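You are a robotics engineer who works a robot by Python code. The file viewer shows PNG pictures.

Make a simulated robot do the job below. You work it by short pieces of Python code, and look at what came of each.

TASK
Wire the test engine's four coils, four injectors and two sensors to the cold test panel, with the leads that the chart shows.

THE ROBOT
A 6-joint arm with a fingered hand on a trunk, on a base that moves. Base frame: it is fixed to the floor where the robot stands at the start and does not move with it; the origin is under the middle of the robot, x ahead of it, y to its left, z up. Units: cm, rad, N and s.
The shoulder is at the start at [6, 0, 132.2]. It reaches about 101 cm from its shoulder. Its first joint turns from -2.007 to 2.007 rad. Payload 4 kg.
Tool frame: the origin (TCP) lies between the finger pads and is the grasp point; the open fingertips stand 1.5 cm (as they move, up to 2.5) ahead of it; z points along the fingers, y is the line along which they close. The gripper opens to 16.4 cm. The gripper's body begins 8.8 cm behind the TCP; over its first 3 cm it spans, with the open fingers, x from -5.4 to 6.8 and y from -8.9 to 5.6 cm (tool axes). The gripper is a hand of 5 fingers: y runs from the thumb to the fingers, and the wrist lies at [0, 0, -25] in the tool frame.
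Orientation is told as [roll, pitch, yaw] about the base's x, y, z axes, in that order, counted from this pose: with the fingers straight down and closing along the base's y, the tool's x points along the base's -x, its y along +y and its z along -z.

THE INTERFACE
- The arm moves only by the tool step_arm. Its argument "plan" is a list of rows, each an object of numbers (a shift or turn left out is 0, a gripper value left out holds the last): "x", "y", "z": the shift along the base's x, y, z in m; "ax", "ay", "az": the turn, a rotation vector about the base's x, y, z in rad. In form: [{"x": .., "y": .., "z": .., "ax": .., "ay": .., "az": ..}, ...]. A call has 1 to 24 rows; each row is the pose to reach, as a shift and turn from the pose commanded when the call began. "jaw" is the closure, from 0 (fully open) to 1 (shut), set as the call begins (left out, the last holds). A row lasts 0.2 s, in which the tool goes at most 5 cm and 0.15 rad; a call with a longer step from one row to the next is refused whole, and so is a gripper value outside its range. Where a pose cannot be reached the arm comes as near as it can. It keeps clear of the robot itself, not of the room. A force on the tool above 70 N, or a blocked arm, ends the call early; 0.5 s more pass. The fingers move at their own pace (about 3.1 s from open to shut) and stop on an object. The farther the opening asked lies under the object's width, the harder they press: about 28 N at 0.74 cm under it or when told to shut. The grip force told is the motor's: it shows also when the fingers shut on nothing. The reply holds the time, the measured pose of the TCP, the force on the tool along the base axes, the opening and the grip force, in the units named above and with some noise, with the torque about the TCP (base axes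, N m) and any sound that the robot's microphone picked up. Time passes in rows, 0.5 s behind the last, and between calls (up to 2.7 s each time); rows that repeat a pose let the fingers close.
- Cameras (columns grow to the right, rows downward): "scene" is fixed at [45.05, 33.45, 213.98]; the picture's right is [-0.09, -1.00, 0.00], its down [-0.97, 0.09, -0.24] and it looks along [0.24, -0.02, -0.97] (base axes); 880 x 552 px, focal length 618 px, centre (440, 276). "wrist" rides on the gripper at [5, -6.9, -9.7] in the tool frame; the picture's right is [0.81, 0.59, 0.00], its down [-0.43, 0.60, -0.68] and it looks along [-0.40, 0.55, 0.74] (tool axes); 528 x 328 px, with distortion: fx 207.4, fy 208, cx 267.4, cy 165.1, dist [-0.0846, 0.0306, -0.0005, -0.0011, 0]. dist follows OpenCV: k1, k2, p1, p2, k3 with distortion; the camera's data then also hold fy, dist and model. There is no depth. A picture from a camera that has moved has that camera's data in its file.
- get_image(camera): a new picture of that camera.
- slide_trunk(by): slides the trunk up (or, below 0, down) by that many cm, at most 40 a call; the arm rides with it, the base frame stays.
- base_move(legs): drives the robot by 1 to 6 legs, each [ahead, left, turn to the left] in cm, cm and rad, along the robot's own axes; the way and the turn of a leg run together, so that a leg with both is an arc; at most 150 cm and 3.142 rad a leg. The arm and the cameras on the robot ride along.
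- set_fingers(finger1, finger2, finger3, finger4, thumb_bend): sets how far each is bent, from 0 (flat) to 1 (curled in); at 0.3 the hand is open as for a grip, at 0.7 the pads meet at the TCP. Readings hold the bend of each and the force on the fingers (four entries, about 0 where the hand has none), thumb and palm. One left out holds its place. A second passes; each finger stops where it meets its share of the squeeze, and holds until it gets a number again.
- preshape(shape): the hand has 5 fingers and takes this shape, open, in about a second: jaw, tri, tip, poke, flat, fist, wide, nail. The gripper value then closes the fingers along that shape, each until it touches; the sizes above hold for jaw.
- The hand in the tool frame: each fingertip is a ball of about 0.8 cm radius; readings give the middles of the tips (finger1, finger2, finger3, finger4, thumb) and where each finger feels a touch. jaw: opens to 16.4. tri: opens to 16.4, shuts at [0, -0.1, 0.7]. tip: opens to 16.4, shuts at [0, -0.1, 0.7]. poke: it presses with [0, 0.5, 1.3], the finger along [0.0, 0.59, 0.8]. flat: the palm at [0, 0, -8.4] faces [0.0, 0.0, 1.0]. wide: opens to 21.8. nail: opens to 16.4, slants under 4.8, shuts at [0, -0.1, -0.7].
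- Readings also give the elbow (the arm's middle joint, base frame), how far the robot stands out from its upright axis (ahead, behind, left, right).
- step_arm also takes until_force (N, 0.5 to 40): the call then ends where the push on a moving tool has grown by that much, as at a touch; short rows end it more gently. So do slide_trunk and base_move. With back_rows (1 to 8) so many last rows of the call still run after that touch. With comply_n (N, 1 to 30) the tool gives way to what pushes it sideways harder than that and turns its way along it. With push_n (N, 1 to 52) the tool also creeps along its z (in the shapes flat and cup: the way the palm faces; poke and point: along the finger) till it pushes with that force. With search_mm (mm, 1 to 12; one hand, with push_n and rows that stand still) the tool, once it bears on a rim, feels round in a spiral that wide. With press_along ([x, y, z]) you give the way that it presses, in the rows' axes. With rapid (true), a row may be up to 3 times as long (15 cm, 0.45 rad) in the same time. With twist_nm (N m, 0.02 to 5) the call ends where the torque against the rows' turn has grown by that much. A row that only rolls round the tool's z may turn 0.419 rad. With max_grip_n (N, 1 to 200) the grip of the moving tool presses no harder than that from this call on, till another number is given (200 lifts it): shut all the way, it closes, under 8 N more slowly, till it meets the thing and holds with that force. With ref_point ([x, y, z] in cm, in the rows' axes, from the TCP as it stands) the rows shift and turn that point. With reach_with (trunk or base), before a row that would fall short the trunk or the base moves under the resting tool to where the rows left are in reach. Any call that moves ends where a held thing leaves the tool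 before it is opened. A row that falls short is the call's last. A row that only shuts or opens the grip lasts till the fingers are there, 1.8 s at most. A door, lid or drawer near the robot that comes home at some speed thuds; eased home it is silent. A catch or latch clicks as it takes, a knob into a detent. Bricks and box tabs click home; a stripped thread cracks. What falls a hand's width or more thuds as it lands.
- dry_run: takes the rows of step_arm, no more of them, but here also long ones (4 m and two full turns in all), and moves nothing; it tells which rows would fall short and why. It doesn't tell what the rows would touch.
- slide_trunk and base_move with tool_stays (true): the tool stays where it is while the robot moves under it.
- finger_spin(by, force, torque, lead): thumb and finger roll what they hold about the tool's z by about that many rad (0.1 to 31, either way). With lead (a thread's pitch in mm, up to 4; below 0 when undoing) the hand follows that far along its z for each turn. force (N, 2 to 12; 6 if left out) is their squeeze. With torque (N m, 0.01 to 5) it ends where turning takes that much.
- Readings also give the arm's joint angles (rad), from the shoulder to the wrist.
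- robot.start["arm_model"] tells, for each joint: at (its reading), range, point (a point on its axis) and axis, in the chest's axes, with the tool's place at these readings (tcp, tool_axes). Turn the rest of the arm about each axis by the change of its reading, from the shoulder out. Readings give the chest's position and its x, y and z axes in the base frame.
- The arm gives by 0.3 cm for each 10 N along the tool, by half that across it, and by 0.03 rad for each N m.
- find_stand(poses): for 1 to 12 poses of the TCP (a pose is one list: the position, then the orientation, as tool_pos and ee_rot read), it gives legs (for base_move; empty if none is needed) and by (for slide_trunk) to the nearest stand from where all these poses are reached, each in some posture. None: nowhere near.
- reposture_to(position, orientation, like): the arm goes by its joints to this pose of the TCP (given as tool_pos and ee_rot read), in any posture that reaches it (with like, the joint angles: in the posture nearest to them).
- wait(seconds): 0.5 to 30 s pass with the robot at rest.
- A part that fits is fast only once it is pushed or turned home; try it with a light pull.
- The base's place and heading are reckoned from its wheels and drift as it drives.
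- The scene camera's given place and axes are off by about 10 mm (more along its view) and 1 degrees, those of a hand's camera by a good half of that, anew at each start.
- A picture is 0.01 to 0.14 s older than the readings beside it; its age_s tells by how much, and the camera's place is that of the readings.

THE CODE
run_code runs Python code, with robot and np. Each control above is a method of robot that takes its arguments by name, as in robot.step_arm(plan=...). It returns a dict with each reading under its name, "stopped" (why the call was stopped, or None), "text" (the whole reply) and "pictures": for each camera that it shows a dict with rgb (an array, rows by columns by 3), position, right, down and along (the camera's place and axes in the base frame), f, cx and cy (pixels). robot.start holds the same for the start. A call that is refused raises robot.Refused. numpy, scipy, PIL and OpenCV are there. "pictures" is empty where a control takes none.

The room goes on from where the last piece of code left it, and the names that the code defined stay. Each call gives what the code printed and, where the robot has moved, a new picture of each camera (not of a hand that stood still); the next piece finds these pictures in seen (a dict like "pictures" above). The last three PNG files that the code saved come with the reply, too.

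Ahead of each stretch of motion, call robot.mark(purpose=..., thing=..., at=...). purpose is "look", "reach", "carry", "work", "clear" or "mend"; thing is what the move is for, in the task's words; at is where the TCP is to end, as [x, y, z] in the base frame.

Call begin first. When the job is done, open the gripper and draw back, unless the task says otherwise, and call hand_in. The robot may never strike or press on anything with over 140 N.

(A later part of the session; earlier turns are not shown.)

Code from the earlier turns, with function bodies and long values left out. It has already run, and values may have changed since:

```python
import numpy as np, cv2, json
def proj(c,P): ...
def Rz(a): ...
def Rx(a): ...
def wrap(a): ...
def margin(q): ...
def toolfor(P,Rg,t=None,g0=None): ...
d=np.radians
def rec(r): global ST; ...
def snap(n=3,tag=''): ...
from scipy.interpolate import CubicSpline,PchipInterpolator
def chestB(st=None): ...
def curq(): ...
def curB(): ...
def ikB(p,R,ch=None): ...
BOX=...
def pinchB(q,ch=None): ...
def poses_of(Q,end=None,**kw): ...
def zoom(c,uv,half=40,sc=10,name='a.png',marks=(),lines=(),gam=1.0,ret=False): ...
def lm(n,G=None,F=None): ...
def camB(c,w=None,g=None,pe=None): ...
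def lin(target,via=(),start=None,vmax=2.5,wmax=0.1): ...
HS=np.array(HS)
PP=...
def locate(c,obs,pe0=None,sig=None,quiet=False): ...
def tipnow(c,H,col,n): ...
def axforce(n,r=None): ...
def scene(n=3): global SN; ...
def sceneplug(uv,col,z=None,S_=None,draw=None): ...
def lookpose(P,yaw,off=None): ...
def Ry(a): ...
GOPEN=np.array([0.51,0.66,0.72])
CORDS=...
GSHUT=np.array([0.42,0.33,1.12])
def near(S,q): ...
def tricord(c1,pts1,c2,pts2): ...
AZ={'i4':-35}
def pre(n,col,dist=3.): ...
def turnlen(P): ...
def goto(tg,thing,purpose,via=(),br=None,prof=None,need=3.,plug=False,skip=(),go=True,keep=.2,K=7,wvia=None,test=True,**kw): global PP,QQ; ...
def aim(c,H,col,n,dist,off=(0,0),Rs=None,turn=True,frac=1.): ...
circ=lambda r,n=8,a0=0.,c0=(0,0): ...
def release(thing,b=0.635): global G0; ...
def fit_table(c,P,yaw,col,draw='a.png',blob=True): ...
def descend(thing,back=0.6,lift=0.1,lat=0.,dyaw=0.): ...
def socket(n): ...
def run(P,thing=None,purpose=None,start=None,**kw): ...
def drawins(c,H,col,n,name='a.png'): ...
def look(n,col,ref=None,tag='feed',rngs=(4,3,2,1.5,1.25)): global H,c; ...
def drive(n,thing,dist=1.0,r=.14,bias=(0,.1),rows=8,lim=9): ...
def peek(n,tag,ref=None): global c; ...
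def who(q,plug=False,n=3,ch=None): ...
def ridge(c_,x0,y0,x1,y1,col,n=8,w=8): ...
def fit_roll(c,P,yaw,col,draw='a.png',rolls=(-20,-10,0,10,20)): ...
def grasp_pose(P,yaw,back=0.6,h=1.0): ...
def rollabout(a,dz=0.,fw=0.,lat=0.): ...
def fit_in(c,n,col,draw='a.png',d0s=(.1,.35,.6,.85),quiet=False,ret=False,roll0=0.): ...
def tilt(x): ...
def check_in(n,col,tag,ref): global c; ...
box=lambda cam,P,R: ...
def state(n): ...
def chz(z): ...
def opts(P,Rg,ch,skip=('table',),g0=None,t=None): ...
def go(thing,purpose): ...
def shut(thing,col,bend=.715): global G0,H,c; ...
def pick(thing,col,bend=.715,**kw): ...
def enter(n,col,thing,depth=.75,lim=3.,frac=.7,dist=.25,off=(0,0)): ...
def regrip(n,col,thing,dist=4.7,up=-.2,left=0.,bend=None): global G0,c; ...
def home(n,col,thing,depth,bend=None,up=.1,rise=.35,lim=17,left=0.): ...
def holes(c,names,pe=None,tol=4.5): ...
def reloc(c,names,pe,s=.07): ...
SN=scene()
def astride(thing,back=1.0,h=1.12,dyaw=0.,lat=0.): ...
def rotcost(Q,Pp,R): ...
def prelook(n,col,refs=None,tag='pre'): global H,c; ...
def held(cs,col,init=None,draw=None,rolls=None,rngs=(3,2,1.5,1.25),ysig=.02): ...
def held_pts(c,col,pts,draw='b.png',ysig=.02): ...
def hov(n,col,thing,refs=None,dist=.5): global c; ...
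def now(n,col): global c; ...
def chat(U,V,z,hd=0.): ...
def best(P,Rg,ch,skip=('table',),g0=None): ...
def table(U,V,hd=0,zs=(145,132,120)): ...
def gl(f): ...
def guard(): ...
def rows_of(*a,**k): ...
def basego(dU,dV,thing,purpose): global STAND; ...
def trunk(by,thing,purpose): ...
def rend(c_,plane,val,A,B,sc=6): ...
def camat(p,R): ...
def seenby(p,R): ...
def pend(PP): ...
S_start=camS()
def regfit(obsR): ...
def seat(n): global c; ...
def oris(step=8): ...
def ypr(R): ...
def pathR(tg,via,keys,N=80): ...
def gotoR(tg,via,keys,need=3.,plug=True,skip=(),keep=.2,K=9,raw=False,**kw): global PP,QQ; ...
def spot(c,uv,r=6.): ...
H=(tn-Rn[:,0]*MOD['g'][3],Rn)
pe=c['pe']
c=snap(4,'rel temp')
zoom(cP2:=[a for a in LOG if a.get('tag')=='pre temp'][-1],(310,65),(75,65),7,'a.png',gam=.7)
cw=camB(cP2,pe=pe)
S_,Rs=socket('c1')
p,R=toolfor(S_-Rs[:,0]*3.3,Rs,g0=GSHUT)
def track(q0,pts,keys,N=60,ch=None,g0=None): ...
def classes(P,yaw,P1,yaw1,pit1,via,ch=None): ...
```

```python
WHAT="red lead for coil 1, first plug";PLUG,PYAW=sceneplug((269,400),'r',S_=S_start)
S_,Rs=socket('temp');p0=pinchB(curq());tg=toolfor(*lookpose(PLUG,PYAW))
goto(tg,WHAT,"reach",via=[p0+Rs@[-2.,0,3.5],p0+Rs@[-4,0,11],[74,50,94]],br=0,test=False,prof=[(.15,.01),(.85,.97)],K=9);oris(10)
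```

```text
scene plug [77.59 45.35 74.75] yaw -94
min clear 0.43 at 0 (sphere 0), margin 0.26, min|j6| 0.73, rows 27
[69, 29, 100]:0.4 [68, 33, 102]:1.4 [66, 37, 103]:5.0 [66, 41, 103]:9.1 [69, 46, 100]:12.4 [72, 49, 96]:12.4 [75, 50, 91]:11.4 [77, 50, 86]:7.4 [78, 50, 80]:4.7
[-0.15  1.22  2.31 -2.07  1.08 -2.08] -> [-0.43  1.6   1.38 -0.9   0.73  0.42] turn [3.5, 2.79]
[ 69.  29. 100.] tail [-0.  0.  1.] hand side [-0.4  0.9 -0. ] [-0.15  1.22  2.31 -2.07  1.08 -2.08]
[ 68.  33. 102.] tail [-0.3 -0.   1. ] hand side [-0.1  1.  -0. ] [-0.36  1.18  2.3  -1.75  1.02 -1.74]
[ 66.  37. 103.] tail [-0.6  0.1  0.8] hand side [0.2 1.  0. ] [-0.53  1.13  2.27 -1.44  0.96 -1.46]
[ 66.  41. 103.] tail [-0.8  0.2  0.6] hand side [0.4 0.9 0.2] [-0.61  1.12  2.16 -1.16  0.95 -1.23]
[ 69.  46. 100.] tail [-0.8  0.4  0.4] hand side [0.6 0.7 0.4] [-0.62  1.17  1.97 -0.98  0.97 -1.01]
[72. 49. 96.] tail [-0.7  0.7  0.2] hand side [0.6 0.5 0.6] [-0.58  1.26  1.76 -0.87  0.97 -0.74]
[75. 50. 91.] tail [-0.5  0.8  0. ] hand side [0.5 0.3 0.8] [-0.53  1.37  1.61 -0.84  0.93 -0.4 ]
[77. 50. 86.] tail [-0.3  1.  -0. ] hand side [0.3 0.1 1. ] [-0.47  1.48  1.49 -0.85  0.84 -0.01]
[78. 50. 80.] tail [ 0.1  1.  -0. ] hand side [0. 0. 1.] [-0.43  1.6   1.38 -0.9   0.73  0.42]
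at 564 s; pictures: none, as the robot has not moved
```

```python
r=go(WHAT,"reach")
c=snap(3,'look '+WHAT);PLUG,PYAW=fit_table(c,PLUG,PYAW,'r')
```

```text
at [-0.44  1.6   1.38 -0.9   0.74  0.43] off [-0.2   0.05 -0.11] fingers 0.0 0.0 []
flat fit [77.81 45.12 74.58] yaw -93.8 n 71 med 0.1
table fit [77.73 45.19] yaw -93.5 n 141 med 0.17
at 570 s; pictures: scene, wrist, a.png
```

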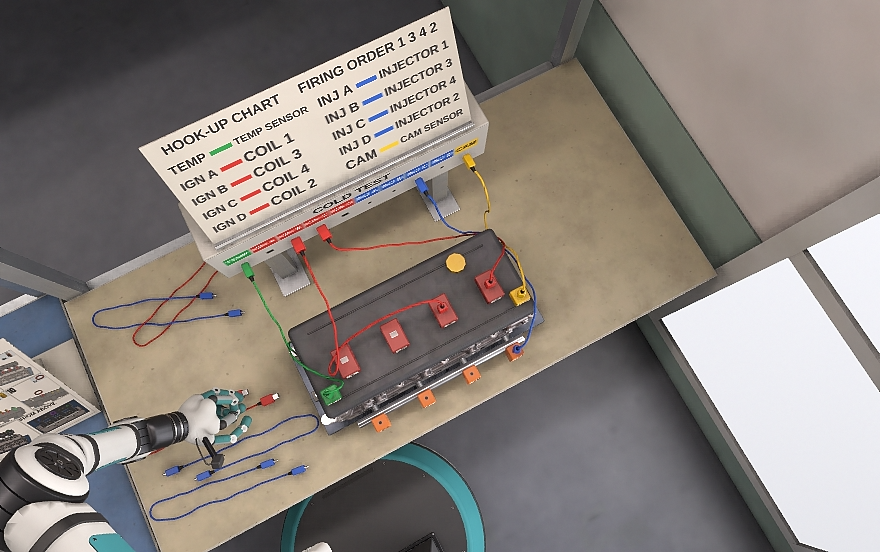

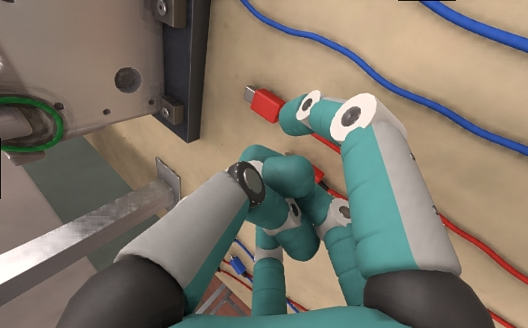

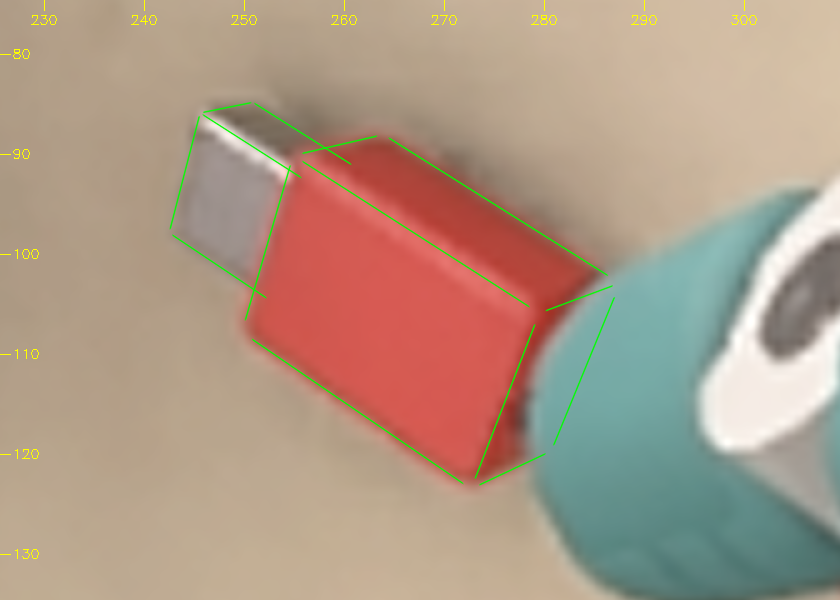

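```python
pick(WHAT,'r',bend=.70,back=1.0,h=1.12);H=held(c,'r',H if False else None,draw='b.png')
```

```text
tips f1,f3 (fwd,left,above table) [[-1.09, -2.19, 1.36], [-1.11, 2.49, 1.34]]
tips f1,f3 (fwd,left,above table) [[-1.02, -2.32, 1.13], [-1.04, 2.36, 1.11]]
bend [0.64, 0.64] fingers [6.6, 0.0, 5.8, 0.0]
tips f1,f3 (fwd,left,above table) [[-0.66, -1.56, 1.24], [-0.79, 1.57, 1.13]]
held: centre [ 0.89  0.04 -0.46] roll,pitch,yaw [ 3.7 -1.   0.6] sd [1.5 1.1 0.8] tip [ 3.49  0.06 -0.41] score 54
held: centre [ 0.98  0.2  -0.68] roll,pitch,yaw [ 3.7 -0.9  0.6] tip [ 3.58  0.23 -0.65] score 54
at 574 s; pictures: scene, wrist, a.png, b.png
```

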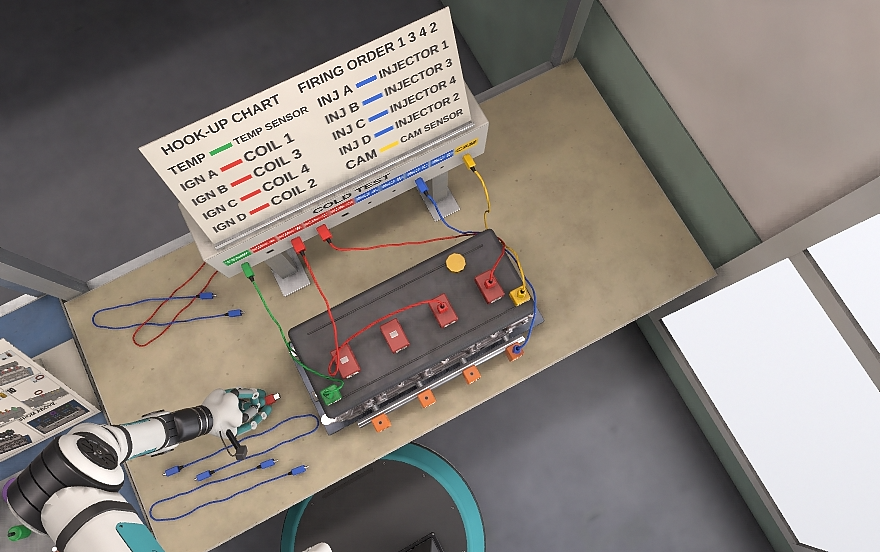

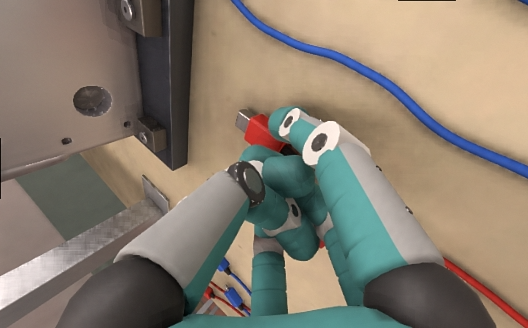

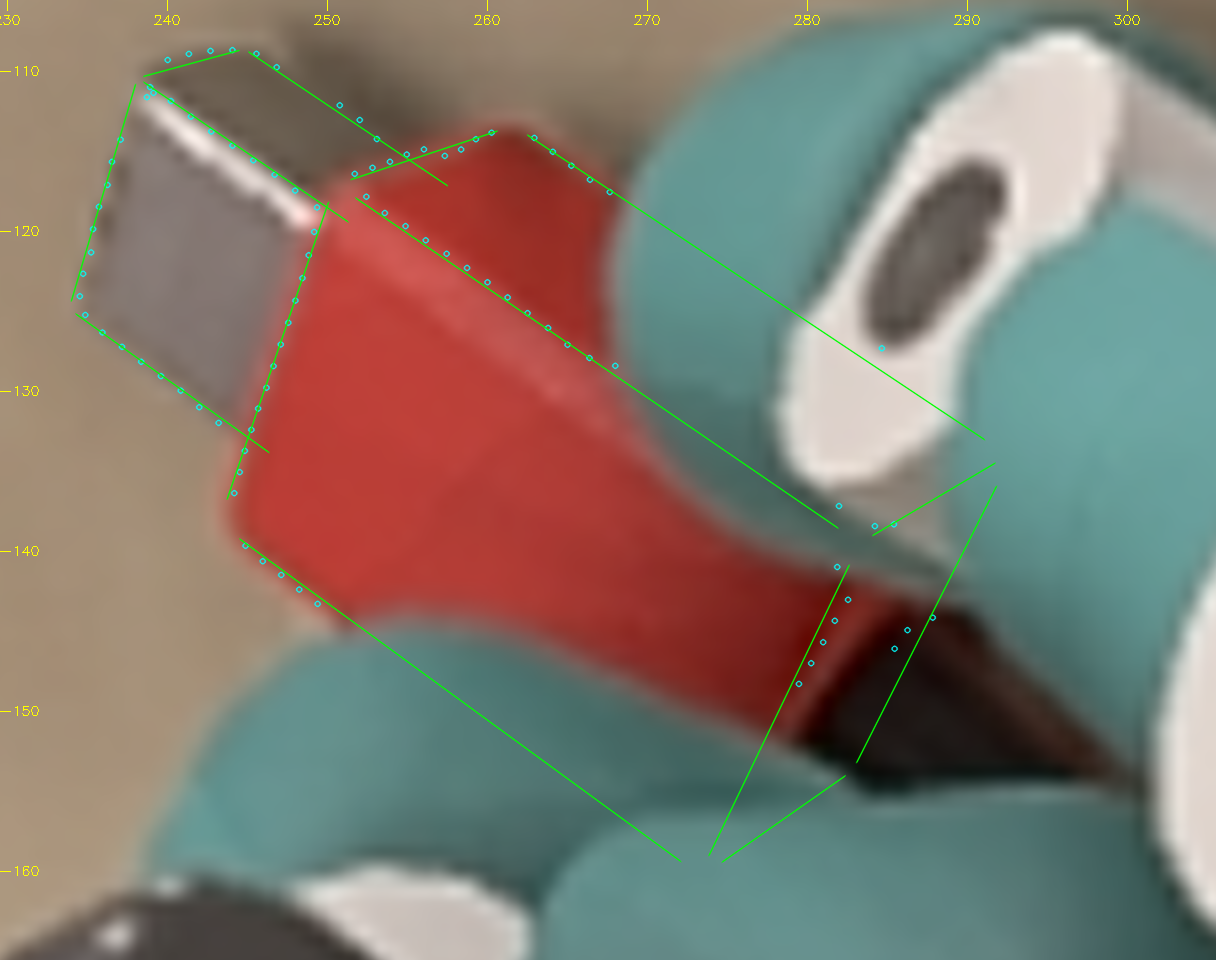

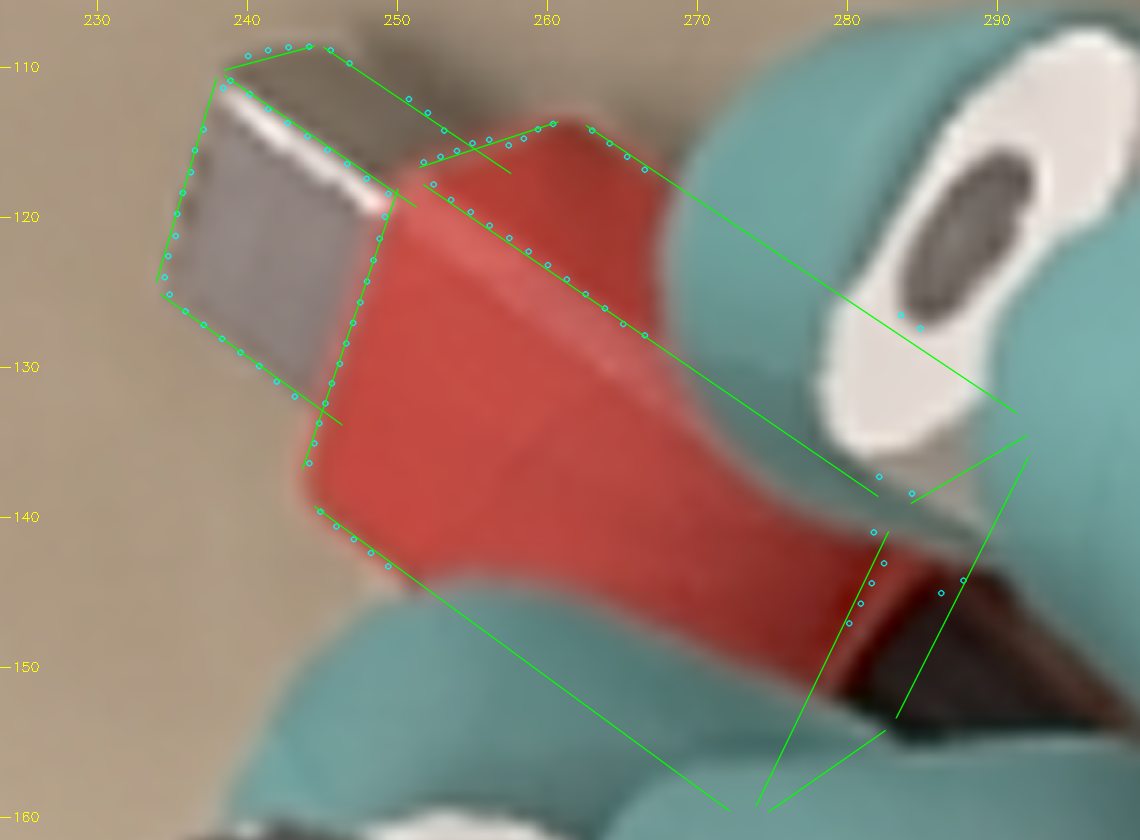

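```python
SK='c1';TH_="red plug into coil 1";p0=pinchB(curq());S_,Rs=socket(SK)
tg=pre(SK,'r',2.3);tg=(tg[0]+[-1.0,-2.1,0],tg[1])
goto(tg,TH_,"carry",via=[p0+[-.3,0,6],[75,43,99],[74,32,111],[73,23.5,108.5]],br=1,plug=True,test=False,prof=[(.1,0.01),(.8,.95)],K=9);oris(10)
for dist in(.5,-.7):
    t_=pre(SK,'r',dist);print(robot.dry_run(plan=rows_of([PP[i] for i in range(2,len(PP),3)]+[tg,t_],curB()))['text'].split('\n')[0][:300])
```

```text
min clear 0.09 at 80 (sphere 26), margin 0.15, min|j6| 0.00, rows 17
[78, 46, 75]:0.4 [77, 46, 81]:3.2 [77, 45, 89]:9.5 [76, 44, 97]:9.3 [75, 40, 104]:8.6 [76, 35, 108]:6.9 [76, 28, 109]:5.8 [74, 24, 108]:3.4 [73, 22, 102]:0.1
[-0.37  1.72  1.29 -0.99  0.71  0.46] -> [ 1.05  1.1   2.31 -0.9  -1.08  0.37] turn [2.12, 2.06]
[78. 46. 75.] tail [ 0.1  1.  -0. ] hand side [-0.  0.  1.] [-0.37  1.72  1.29 -0.99  0.71  0.46]
[77. 46. 81.] tail [0.2 1.  0.2] hand side [-0.1 -0.1  1. ] [-0.29  1.47  1.59 -1.04  0.52  0.63]
[77. 45. 89.] tail [0.4 0.9 0.3] hand side [-0.2 -0.3  0.9] [-0.19  1.21  1.88 -1.07  0.34  0.75]
[76. 44. 97.] tail [0.5 0.7 0.5] hand side [-0.3 -0.4  0.9] [-0.06  0.94  2.13 -1.07  0.17  0.8 ]
[ 75.  40. 104.] tail [0.5 0.6 0.6] hand side [-0.5 -0.4  0.8] [ 0.14  0.7   2.33 -1.07  0.    0.79]
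[ 76.  35. 108.] tail [0.5 0.4 0.8] hand side [-0.7 -0.4  0.6] [ 0.4   0.58  2.41 -1.07 -0.19  0.72]
[ 76.  28. 109.] tail [0.4 0.3 0.9] hand side [-0.9 -0.3  0.4] [ 0.69  0.62  2.42 -1.06 -0.44  0.61]
[ 74.  24. 108.] tail [0.2 0.1 1. ] hand side [-1.  -0.2  0.2] [ 0.93  0.78  2.41 -0.99 -0.74  0.47]
[ 73.  22. 102.] tail [ 0. -0.  1.] hand side [-1.  0.  0.] [ 1.05  1.1   2.31 -0.9  -1.08  0.37]
would fall short: row 3, 4, 5, 6, 7 (row 3: joint 4 at its end (1 is at the shoulder); short by 2.9 cm and 0.105 rad; another posture of the arm reaches the last pose; with reach_with the robot looks for a place from which the rows are in reach)
would fall short: row 3, 4, 5, 6, 7 (row 3: joint 4 at its end (1 is at the shoulder); short by 2.9 cm and 0.105 rad; another posture of the arm reaches the last pose; with reach_with the robot looks for a place from which the rows are in reach)
at 574 s; pictures: scene, wrist
```

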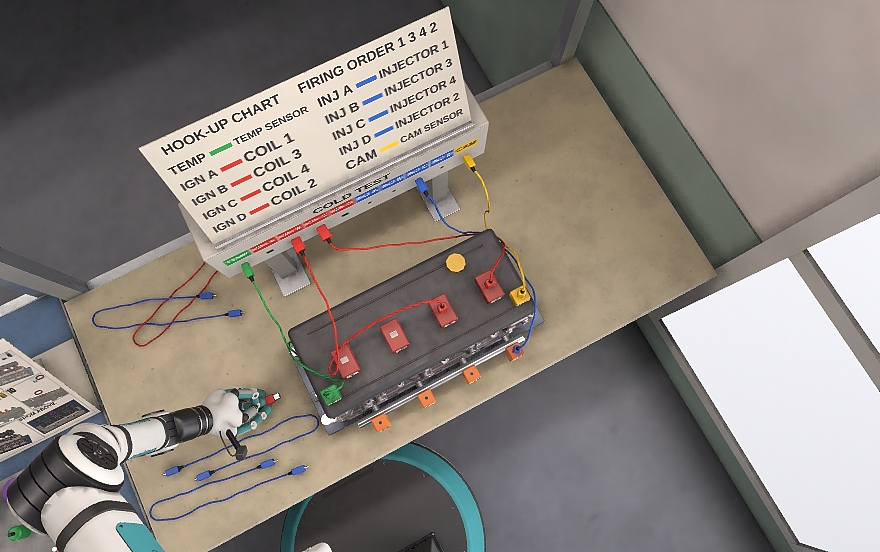

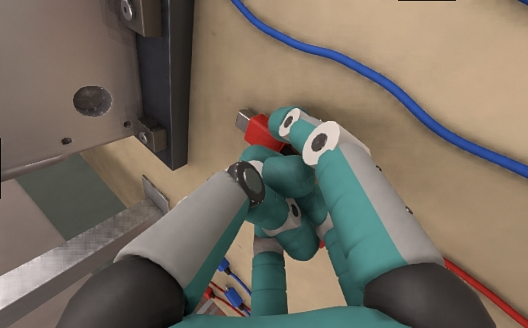

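```python
for dist in(.5,-.7):
    t_=pre(SK,'r',dist);print(robot.dry_run(plan=rows_of(PP+[t_],curB()))['text'].split('\n')[0][:300])
print([near(ikB(*p),QQ[min(80,int(i*80/len(PP)))]).round(2).tolist() for i,p in enumerate(PP)])
```

```text
would fall short: row 9 (row 9: the arm can't take that pose from this posture; short by 3.5 cm and 0.122 rad; another posture of the arm reaches the last pose; with reach_with the robot looks for a place from which the rows are in reach)
would fall short: row 9 (row 9: the arm can't take that pose from this posture; short by 3.5 cm and 0.122 rad; another posture of the arm reaches the last pose; with reach_with the robot looks for a place from which the rows are in reach)
[[-0.35, 1.65, 1.37, -1.0, 0.66, 0.5], [-0.3, 1.52, 1.54, -1.03, 0.55, 0.6], [-0.25, 1.38, 1.7, -1.05, 0.45, 0.68], [-0.2, 1.24, 1.85, -1.06, 0.35, 0.74], [-0.14, 1.1, 1.99, -1.07, 0.27, 0.77], [-0.07, 0.96, 2.11, -1.07, 0.18, 0.8], [0.02, 0.83, 2.22, -1.07, 0.1, 0.8], [0.13, 0.71, 2.32, -1.07, 0.01, 0.79], [0.25, 0.63, 2.38, -1.07, -0.08, 0.76], [0.39, 0.59, 2.41, -1.07, -0.18, 0.72], [0.53, 0.58, 2.42, -1.07, -0.3, 0.67], [0.67, 0.61, 2.42, -1.07, -0.42, 0.62], [0.8, 0.67, 2.41, -1.04, -0.55, 0.56], [0.9, 0.75, 2.41, -1.0, -0.69, 0.49], [0.97, 0.86, 2.39, -0.96, -0.85, 0.43], [1.03, 1.01, 2.34, -0.92, -1.0, 0.39], [1.05, 1.1, 2.31, -0.9, -1.08, 0.37]]
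at 574 s; pictures: scene, wrist
```

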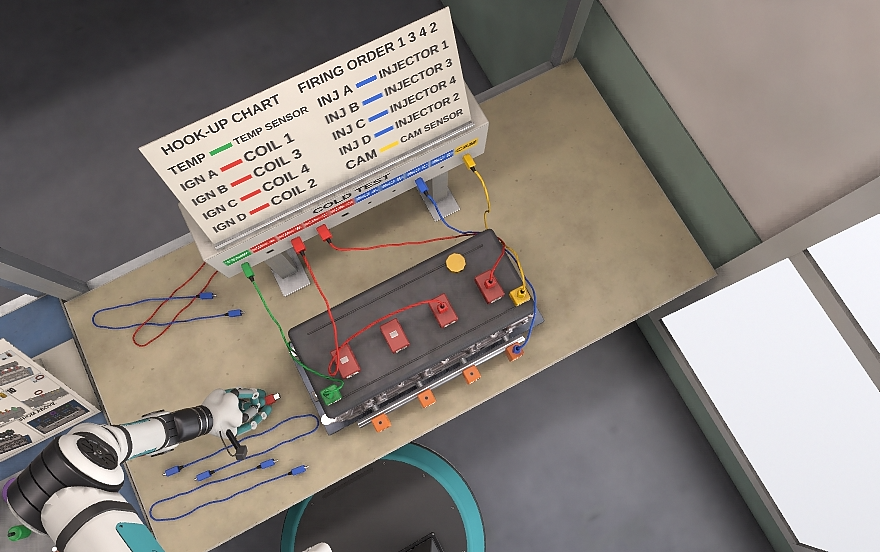

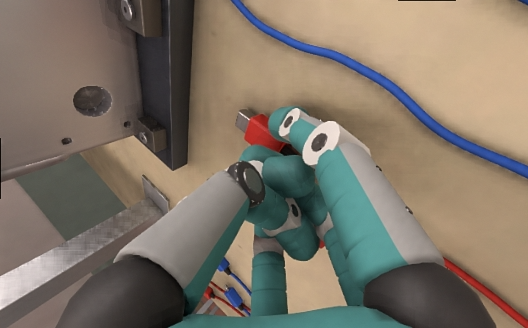

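```python
def dryok():
    idx=np.unique(np.linspace(0,len(PP)-1,min(24,len(PP))).round().astype(int));return robot.dry_run(plan=rows_of([PP[i] for i in idx],curB()))['text'].split('\n')[0]
def retime(tg,vs=(4.6,4.3,4.0,3.7,3.4,3.1)):
    global PP
    for v in vs:
        PP=poses_of(QQ,end=tg,vmax=v);j=min(abs(near(ikB(*p),QQ[min(80,int(i*80/len(PP)))])[4]) for i,p in enumerate(PP));t=dryok();print(v,len(PP),'min|j6| at rows %.2f'%j,t[:110])
        if t.startswith('every row') and j>.03: return True
goto(tg,TH_,"carry",via=[p0+[0,0,6],[78,42,98],[78,32,109],[74,23.5,107.5]],br=1,plug=True,test=False,prof=[(.1,0.01),(.8,.93)],K=9);retime(tg)
```

```text
min clear 0.09 at 80 (sphere 26), margin 0.15, min|j6| 0.00, rows 17
[78, 46, 75]:0.4 [78, 46, 81]:3.1 [78, 45, 88]:8.7 [78, 43, 96]:8.0 [78, 40, 103]:7.9 [78, 34, 107]:8.2 [77, 29, 109]:5.3 [75, 24, 107]:3.1 [73, 22, 102]:0.1
[-0.37  1.72  1.29 -0.99  0.71  0.46] -> [ 1.05  1.1   2.31 -0.9  -1.08  0.37] turn [2.11, 2.06]
4.6 17 min|j6| at rows 0.00 every row is in reach
4.3 17 min|j6| at rows 0.00 every row is in reach
4.0 17 min|j6| at rows 0.00 would fall short: row 9 (row 9: the arm can't take that pose from this posture; short by 3.5 cm and 0.122 rad;
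3.7 18 min|j6| at rows 0.03 would fall short: row 9 (row 9: the arm can't take that pose from this posture; short by 1.0 cm and 0.035 rad;
3.4 18 min|j6| at rows 0.01 every row is in reach
3.1 19 min|j6| at rows 0.03 would fall short: row 10 (row 10: the arm can't take that pose from this posture; short by 1.6 cm and 0.052 ra
at 574 s; pictures: scene, wrist
```

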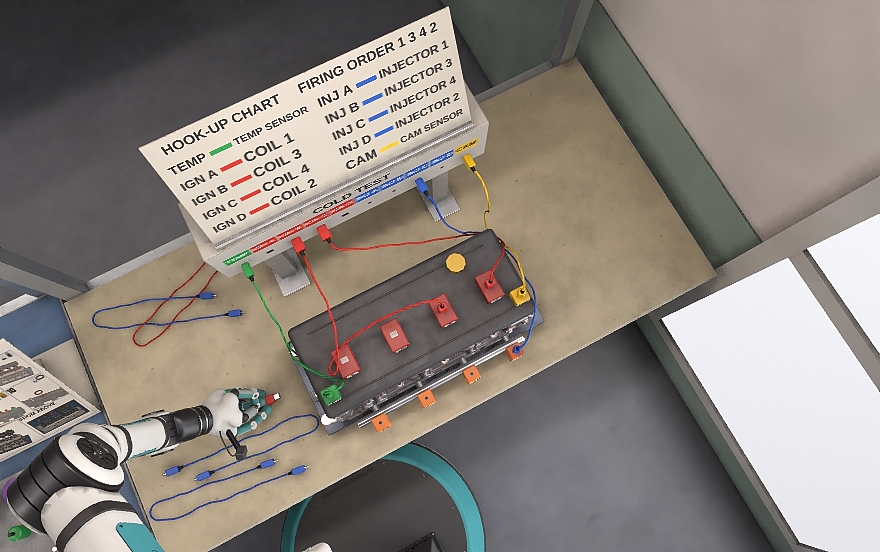

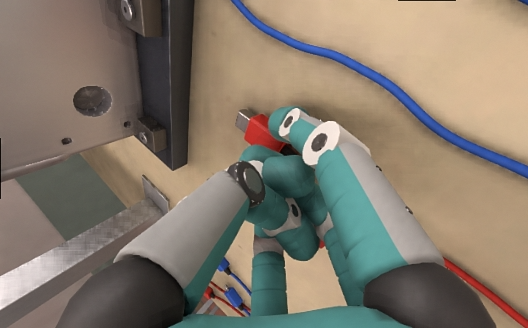

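```python
goto(tg,TH_,"carry",via=[p0+[0,0,6],[78,42,98],[78,32,109],[74,23.5,107.5]],br=0,plug=True,test=False,prof=[(.1,0.01),(.8,.93)],K=9);oris(10)
for dist in(.5,-.7):
    t_=pre(SK,'r',dist);print(len(PP),robot.dry_run(plan=rows_of([PP[i] for i in np.unique(np.linspace(0,len(PP)-1,min(23,len(PP))).round().astype(int))]+[t_],curB()))['text'].split('\n')[0][:300],[q.round(2).tolist() for q in ikB(*t_)])
```

```text
min clear 0.09 at 80 (sphere 26), margin 0.23, min|j6| 0.52, rows 19
[78, 46, 75]:0.4 [78, 46, 81]:3.1 [79, 45, 88]:8.1 [79, 43, 96]:5.6 [79, 39, 103]:5.5 [79, 34, 108]:7.8 [77, 28, 109]:5.5 [75, 23, 107]:3.2 [73, 22, 102]:0.1
[-0.37  1.72  1.29 -0.99  0.71  0.46] -> [ 1.05  1.1   2.31  2.24  1.08 -2.77] turn [2.4, 2.06]
[78. 46. 75.] tail [ 0.1  1.  -0. ] hand side [-0.  0.  1.] [-0.37  1.72  1.29 -0.99  0.71  0.46]
[78. 46. 81.] tail [0.3 0.9 0.2] hand side [ 0.  -0.2  1. ] [-0.25  1.5   1.46 -0.69  0.6   0.22]
[79. 45. 88.] tail [0.5 0.8 0.3] hand side [-0.  -0.4  0.9] [-0.1   1.28  1.64 -0.34  0.54 -0.1 ]
[79. 43. 96.] tail [0.6 0.7 0.5] hand side [-0.1 -0.5  0.8] [ 0.08  1.05  1.82  0.03  0.52 -0.46]
[ 79.  39. 103.] tail [0.6 0.4 0.7] hand side [-0.3 -0.6  0.7] [ 0.29  0.85  1.99  0.43  0.52 -0.86]
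[ 79.  34. 108.] tail [0.5 0.2 0.8] hand side [-0.6 -0.6  0.5] [ 0.52  0.7   2.13  0.86  0.53 -1.32]
[ 77.  28. 109.] tail [0.4 0.1 0.9] hand side [-0.8 -0.5  0.4] [ 0.76  0.69  2.24  1.34  0.57 -1.85]
[ 75.  23. 107.] tail [ 0.2 -0.   1. ] hand side [-0.9 -0.3  0.2] [ 0.96  0.81  2.3   1.84  0.73 -2.38]
[ 73.  22. 102.] tail [ 0. -0.  1.] hand side [-1.  0.  0.] [ 1.05  1.1   2.31  2.24  1.08 -2.77]
19 every row is in reach [[0.97, 1.16, 2.3, 2.33, 1.13, -2.8], [0.97, 1.16, 2.3, -0.81, -1.13, 0.34]]
19 every row is in reach [[0.97, 1.2, 2.27, 2.33, 1.14, -2.81], [0.97, 1.2, 2.27, -0.81, -1.14, 0.34]]
at 574 s; pictures: scene, wrist
```

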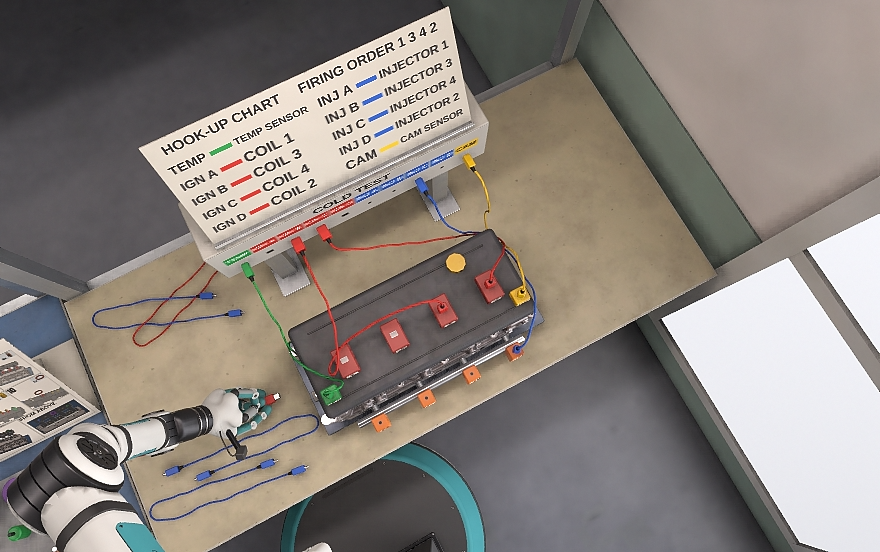

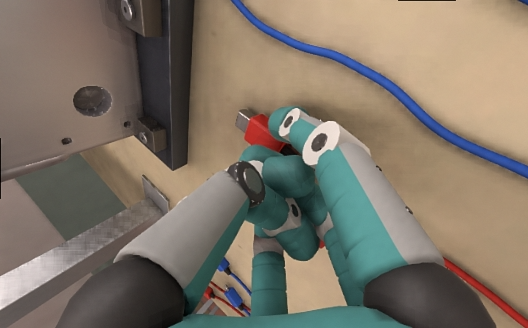

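```python
tg=pre(SK,'r',2.3);tg=(tg[0]+[-.3,-2.1,0],tg[1])
goto(tg,TH_,"carry",via=[p0+[0,0,6],[78,42,98],[78,32,109],[74.5,23.5,107.5]],br=0,plug=True,test=False,prof=[(.1,0.01),(.8,.93)],K=9)
r=go(TH_,"carry")
c=snap(4,'pre '+SK);H=held(c,'r',H,draw='b.png');zoom(c,(230,105),(70,55),7,'a.png',gam=.7,marks=[proj(camB(c),lm(n)) for n in('c1','c2','c3')]);print(axforce(SK).round(1))
```

```text
min clear 0.36 at 0 (sphere 0), margin 0.24, min|j6| 0.52, rows 19
[78, 46, 75]:0.4 [78, 46, 81]:3.1 [79, 45, 88]:8.0 [79, 43, 96]:5.6 [79, 39, 103]:5.5 [79, 34, 108]:7.7 [77, 28, 109]:5.5 [75, 23, 107]:2.9 [73, 22, 102]:0.6
[-0.37  1.72  1.29 -0.99  0.71  0.46] -> [ 1.03  1.09  2.31  2.26  1.08 -2.76] turn [2.4, 2.06]
at [ 1.03  1.1   2.3   2.26  1.09 -2.77] off [-0.04 -0.35 -0.2 ] fingers 5.2 5.4 []
held: centre [ 0.98  0.2  -0.58] roll,pitch,yaw [-4.6 -1.2  1.4] tip [ 3.58  0.26 -0.52] score 56
[ 0.1 -0.  -0.2]
at 579 s; pictures: scene, wrist, b.png, a.png
```

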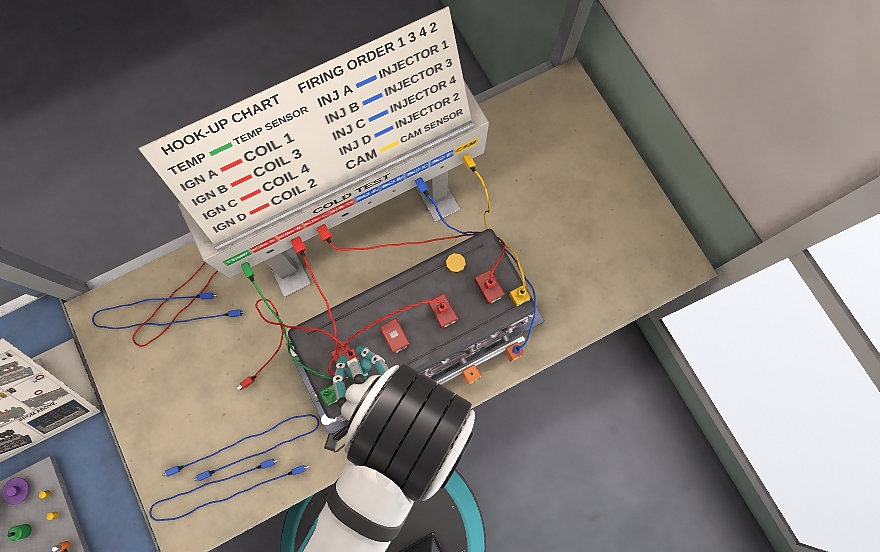

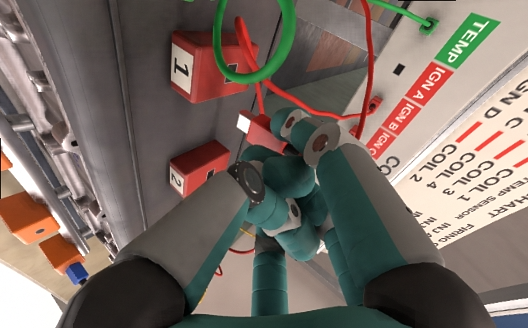

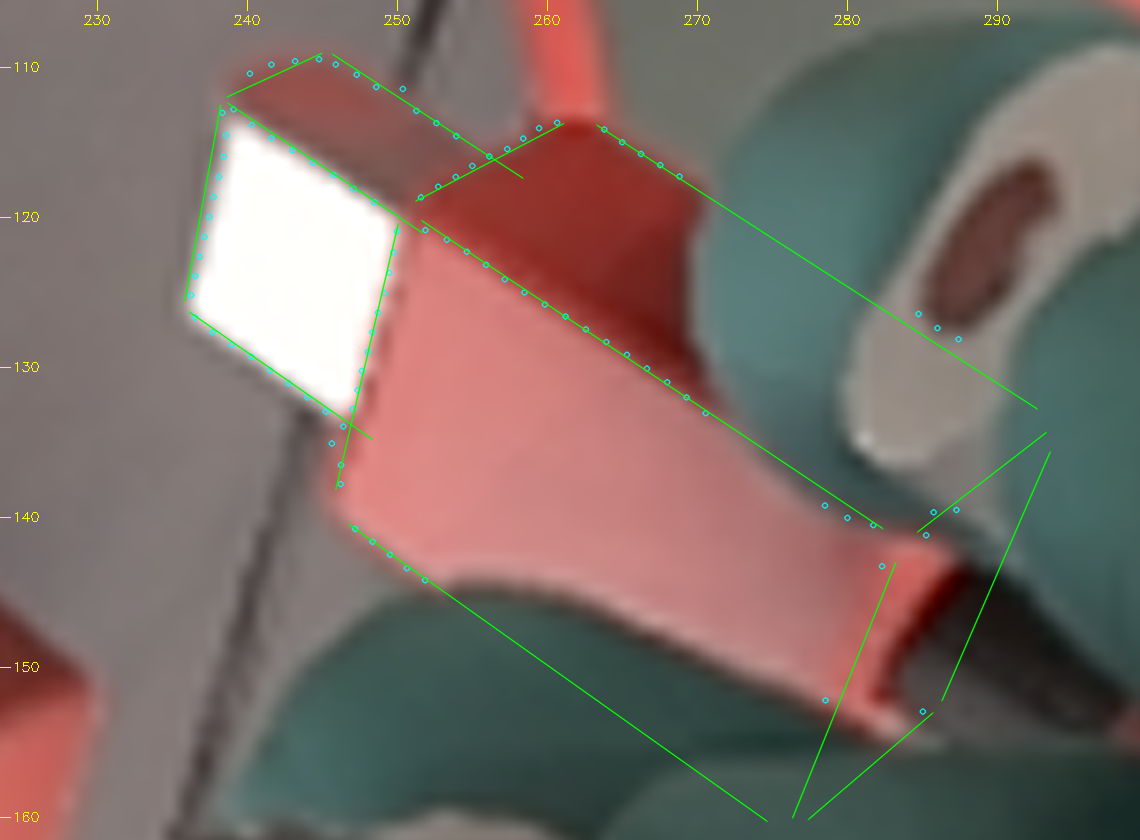

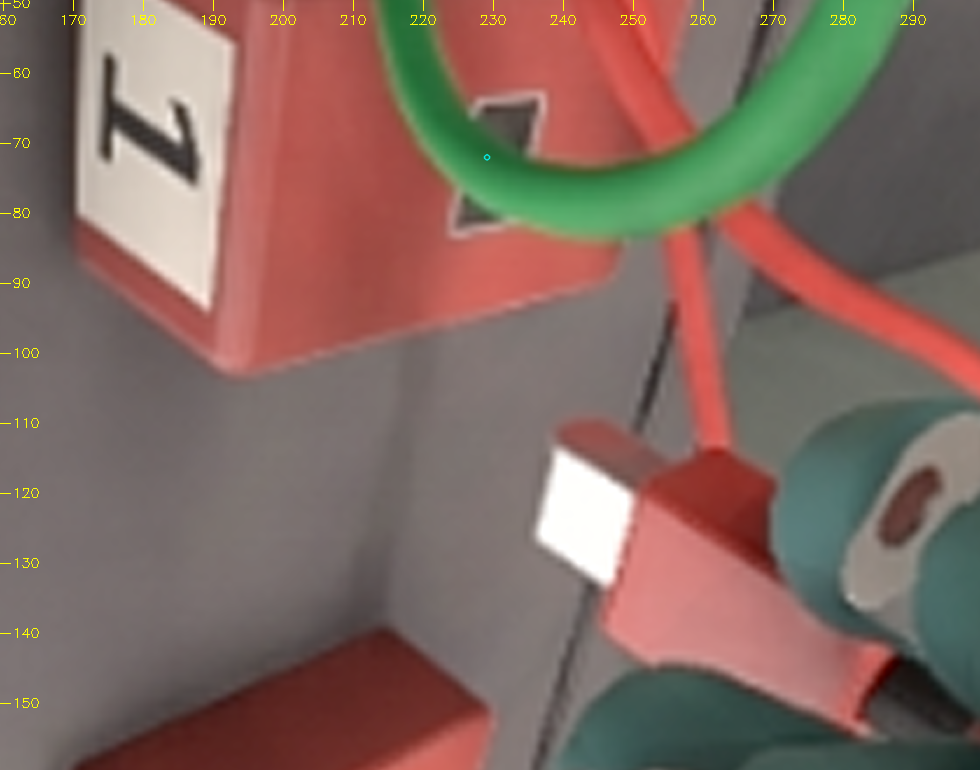

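```python
ob_=holes(c,['c2'],tol=6);ob_['c1']=np.array([230.6,73.0]);locate(c,ob_);tipnow(c,H,'r',SK)
cam=camB(c,pe=c['pe']);L_=[]
for n in('c1','c2'):
    S1,R1=socket(n);V_=proj(cam,S1+np.array([[0,.64,.44],[0,-.64,.44],[0,-.64,-.44],[0,.64,-.44]])@R1.T);L_+=[(V_[k],V_[k-1],(0,255,255)) for k in range(4)]
zoom(c,(232,72),(26,20),18,'a.png',gam=.7,lines=L_);zoom(c,(210,172),(26,20),18,'b.png',gam=.7,lines=L_);scene(3);zoom(SN,(300,345),(70,60),7,'c.png')
```

```text
c2 [213.4 179. ] pred [209.2 173.4] area 217 REJECTED
pose error [-0.06  0.03 -0.1 ] [0.   0.01 0.  ] res [-0. -0.]
tip in socket frame (along,left,up) [-2.14  2.33  0.43] roll,pitch,yaw [-4.4 -0.9  1.3]
at 579 s; pictures: a.png, b.png, c.png
```

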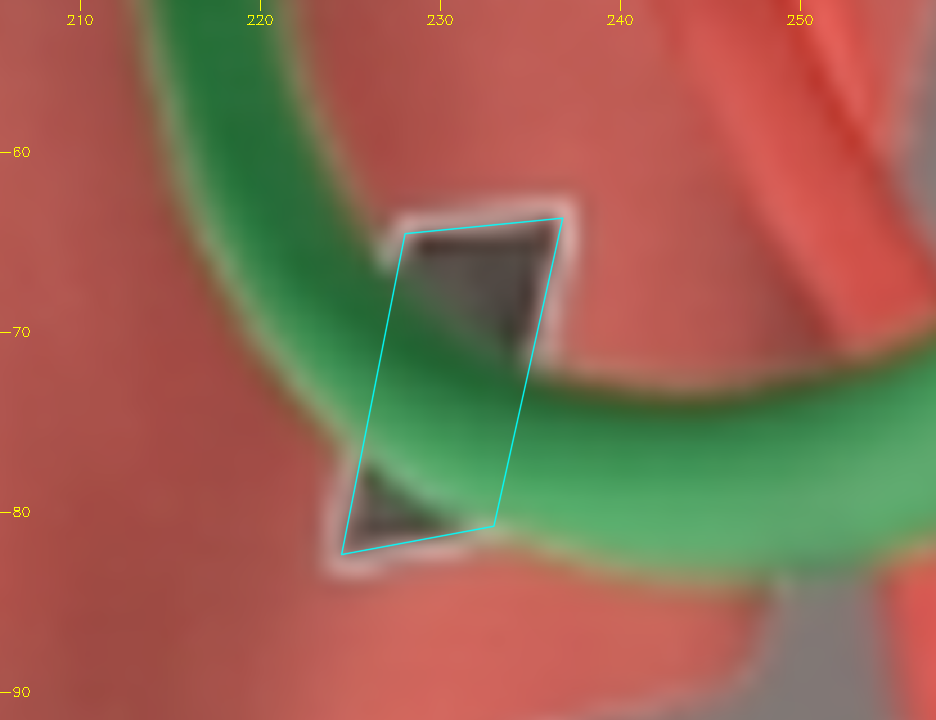

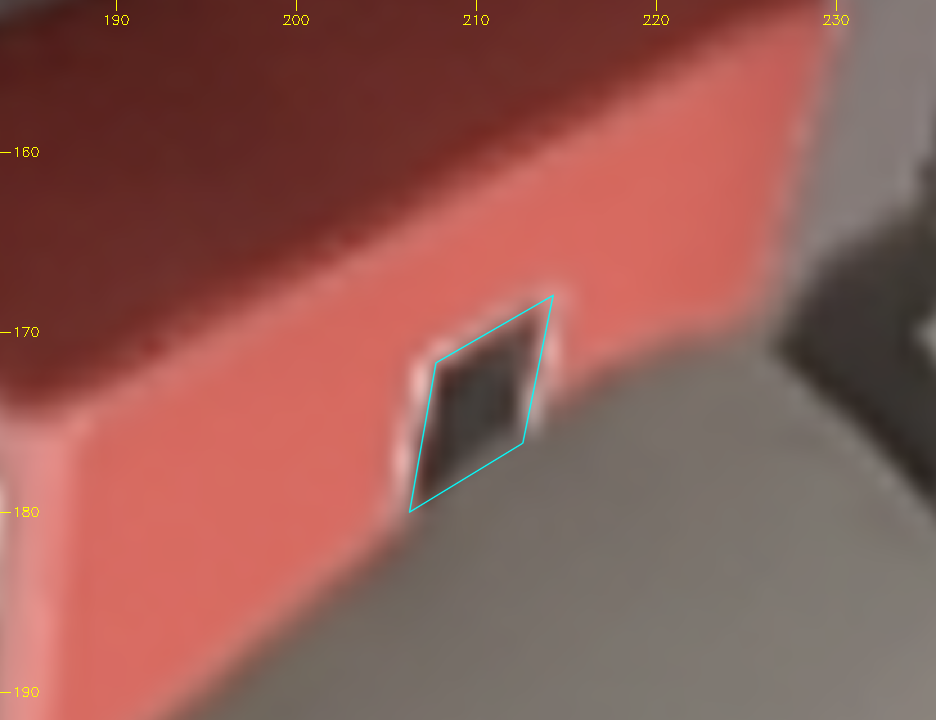

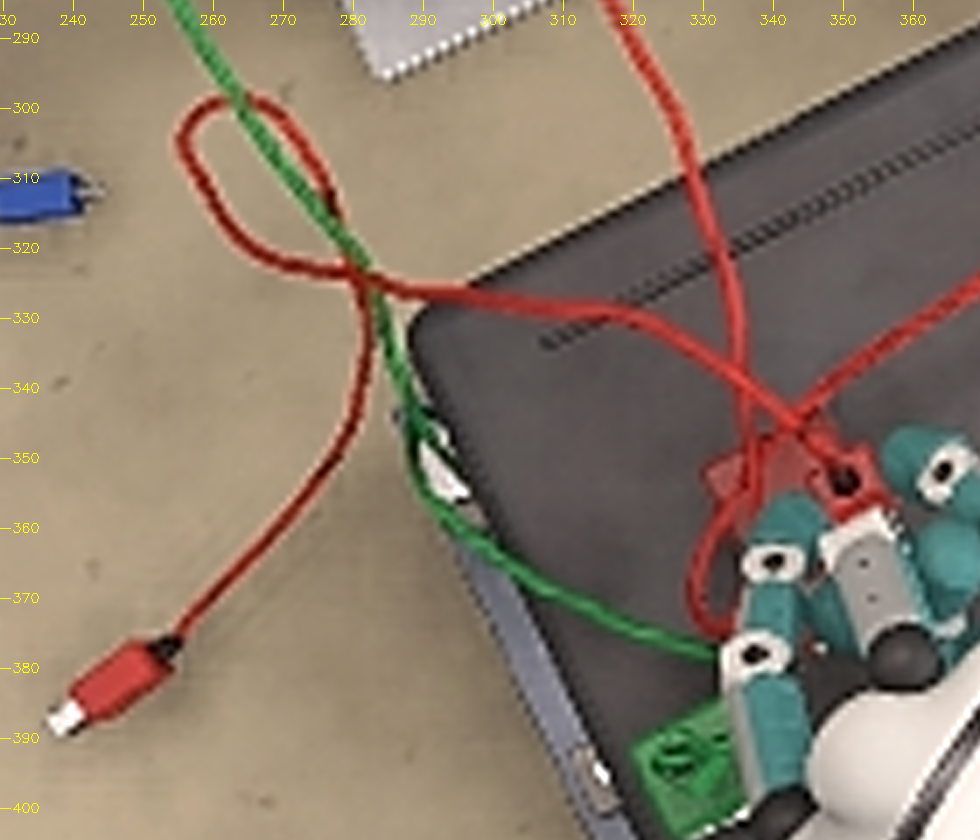

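```python
tg=aim(c,H,'r',SK,.55);S_,Rs=socket(SK)
P=lin(tg,via=[tg[0]+Rs@[-.55,2.0,.5],tg[0]+Rs@[-.2,1.0,.3]],vmax=.9,wmax=.04)
r=run(P,TH_,"carry");pe=c['pe'].copy();c=snap(4,'hover '+SK);c['pe']=pe;H=held(c,'r',H,draw='b.png');tipnow(c,H,'r',SK);drawins(c,H,'r',SK);print(ST['finger forces'],axforce(SK).round(1))
```

```text
held: centre [ 0.93  0.2  -0.58] roll,pitch,yaw [-5.  -0.4  1.4] tip [ 3.53  0.26 -0.56] score 58
tip in socket frame (along,left,up) [-0.41 -0.05 -0.04] roll,pitch,yaw [-0.6  0.7  0.3]
[5.3, 0.0, 5.2, 0.1, 0.0, 0.1] [-0.1 -0.2 -0.3]
at 581 s; pictures: scene, wrist, b.png, a.png
```

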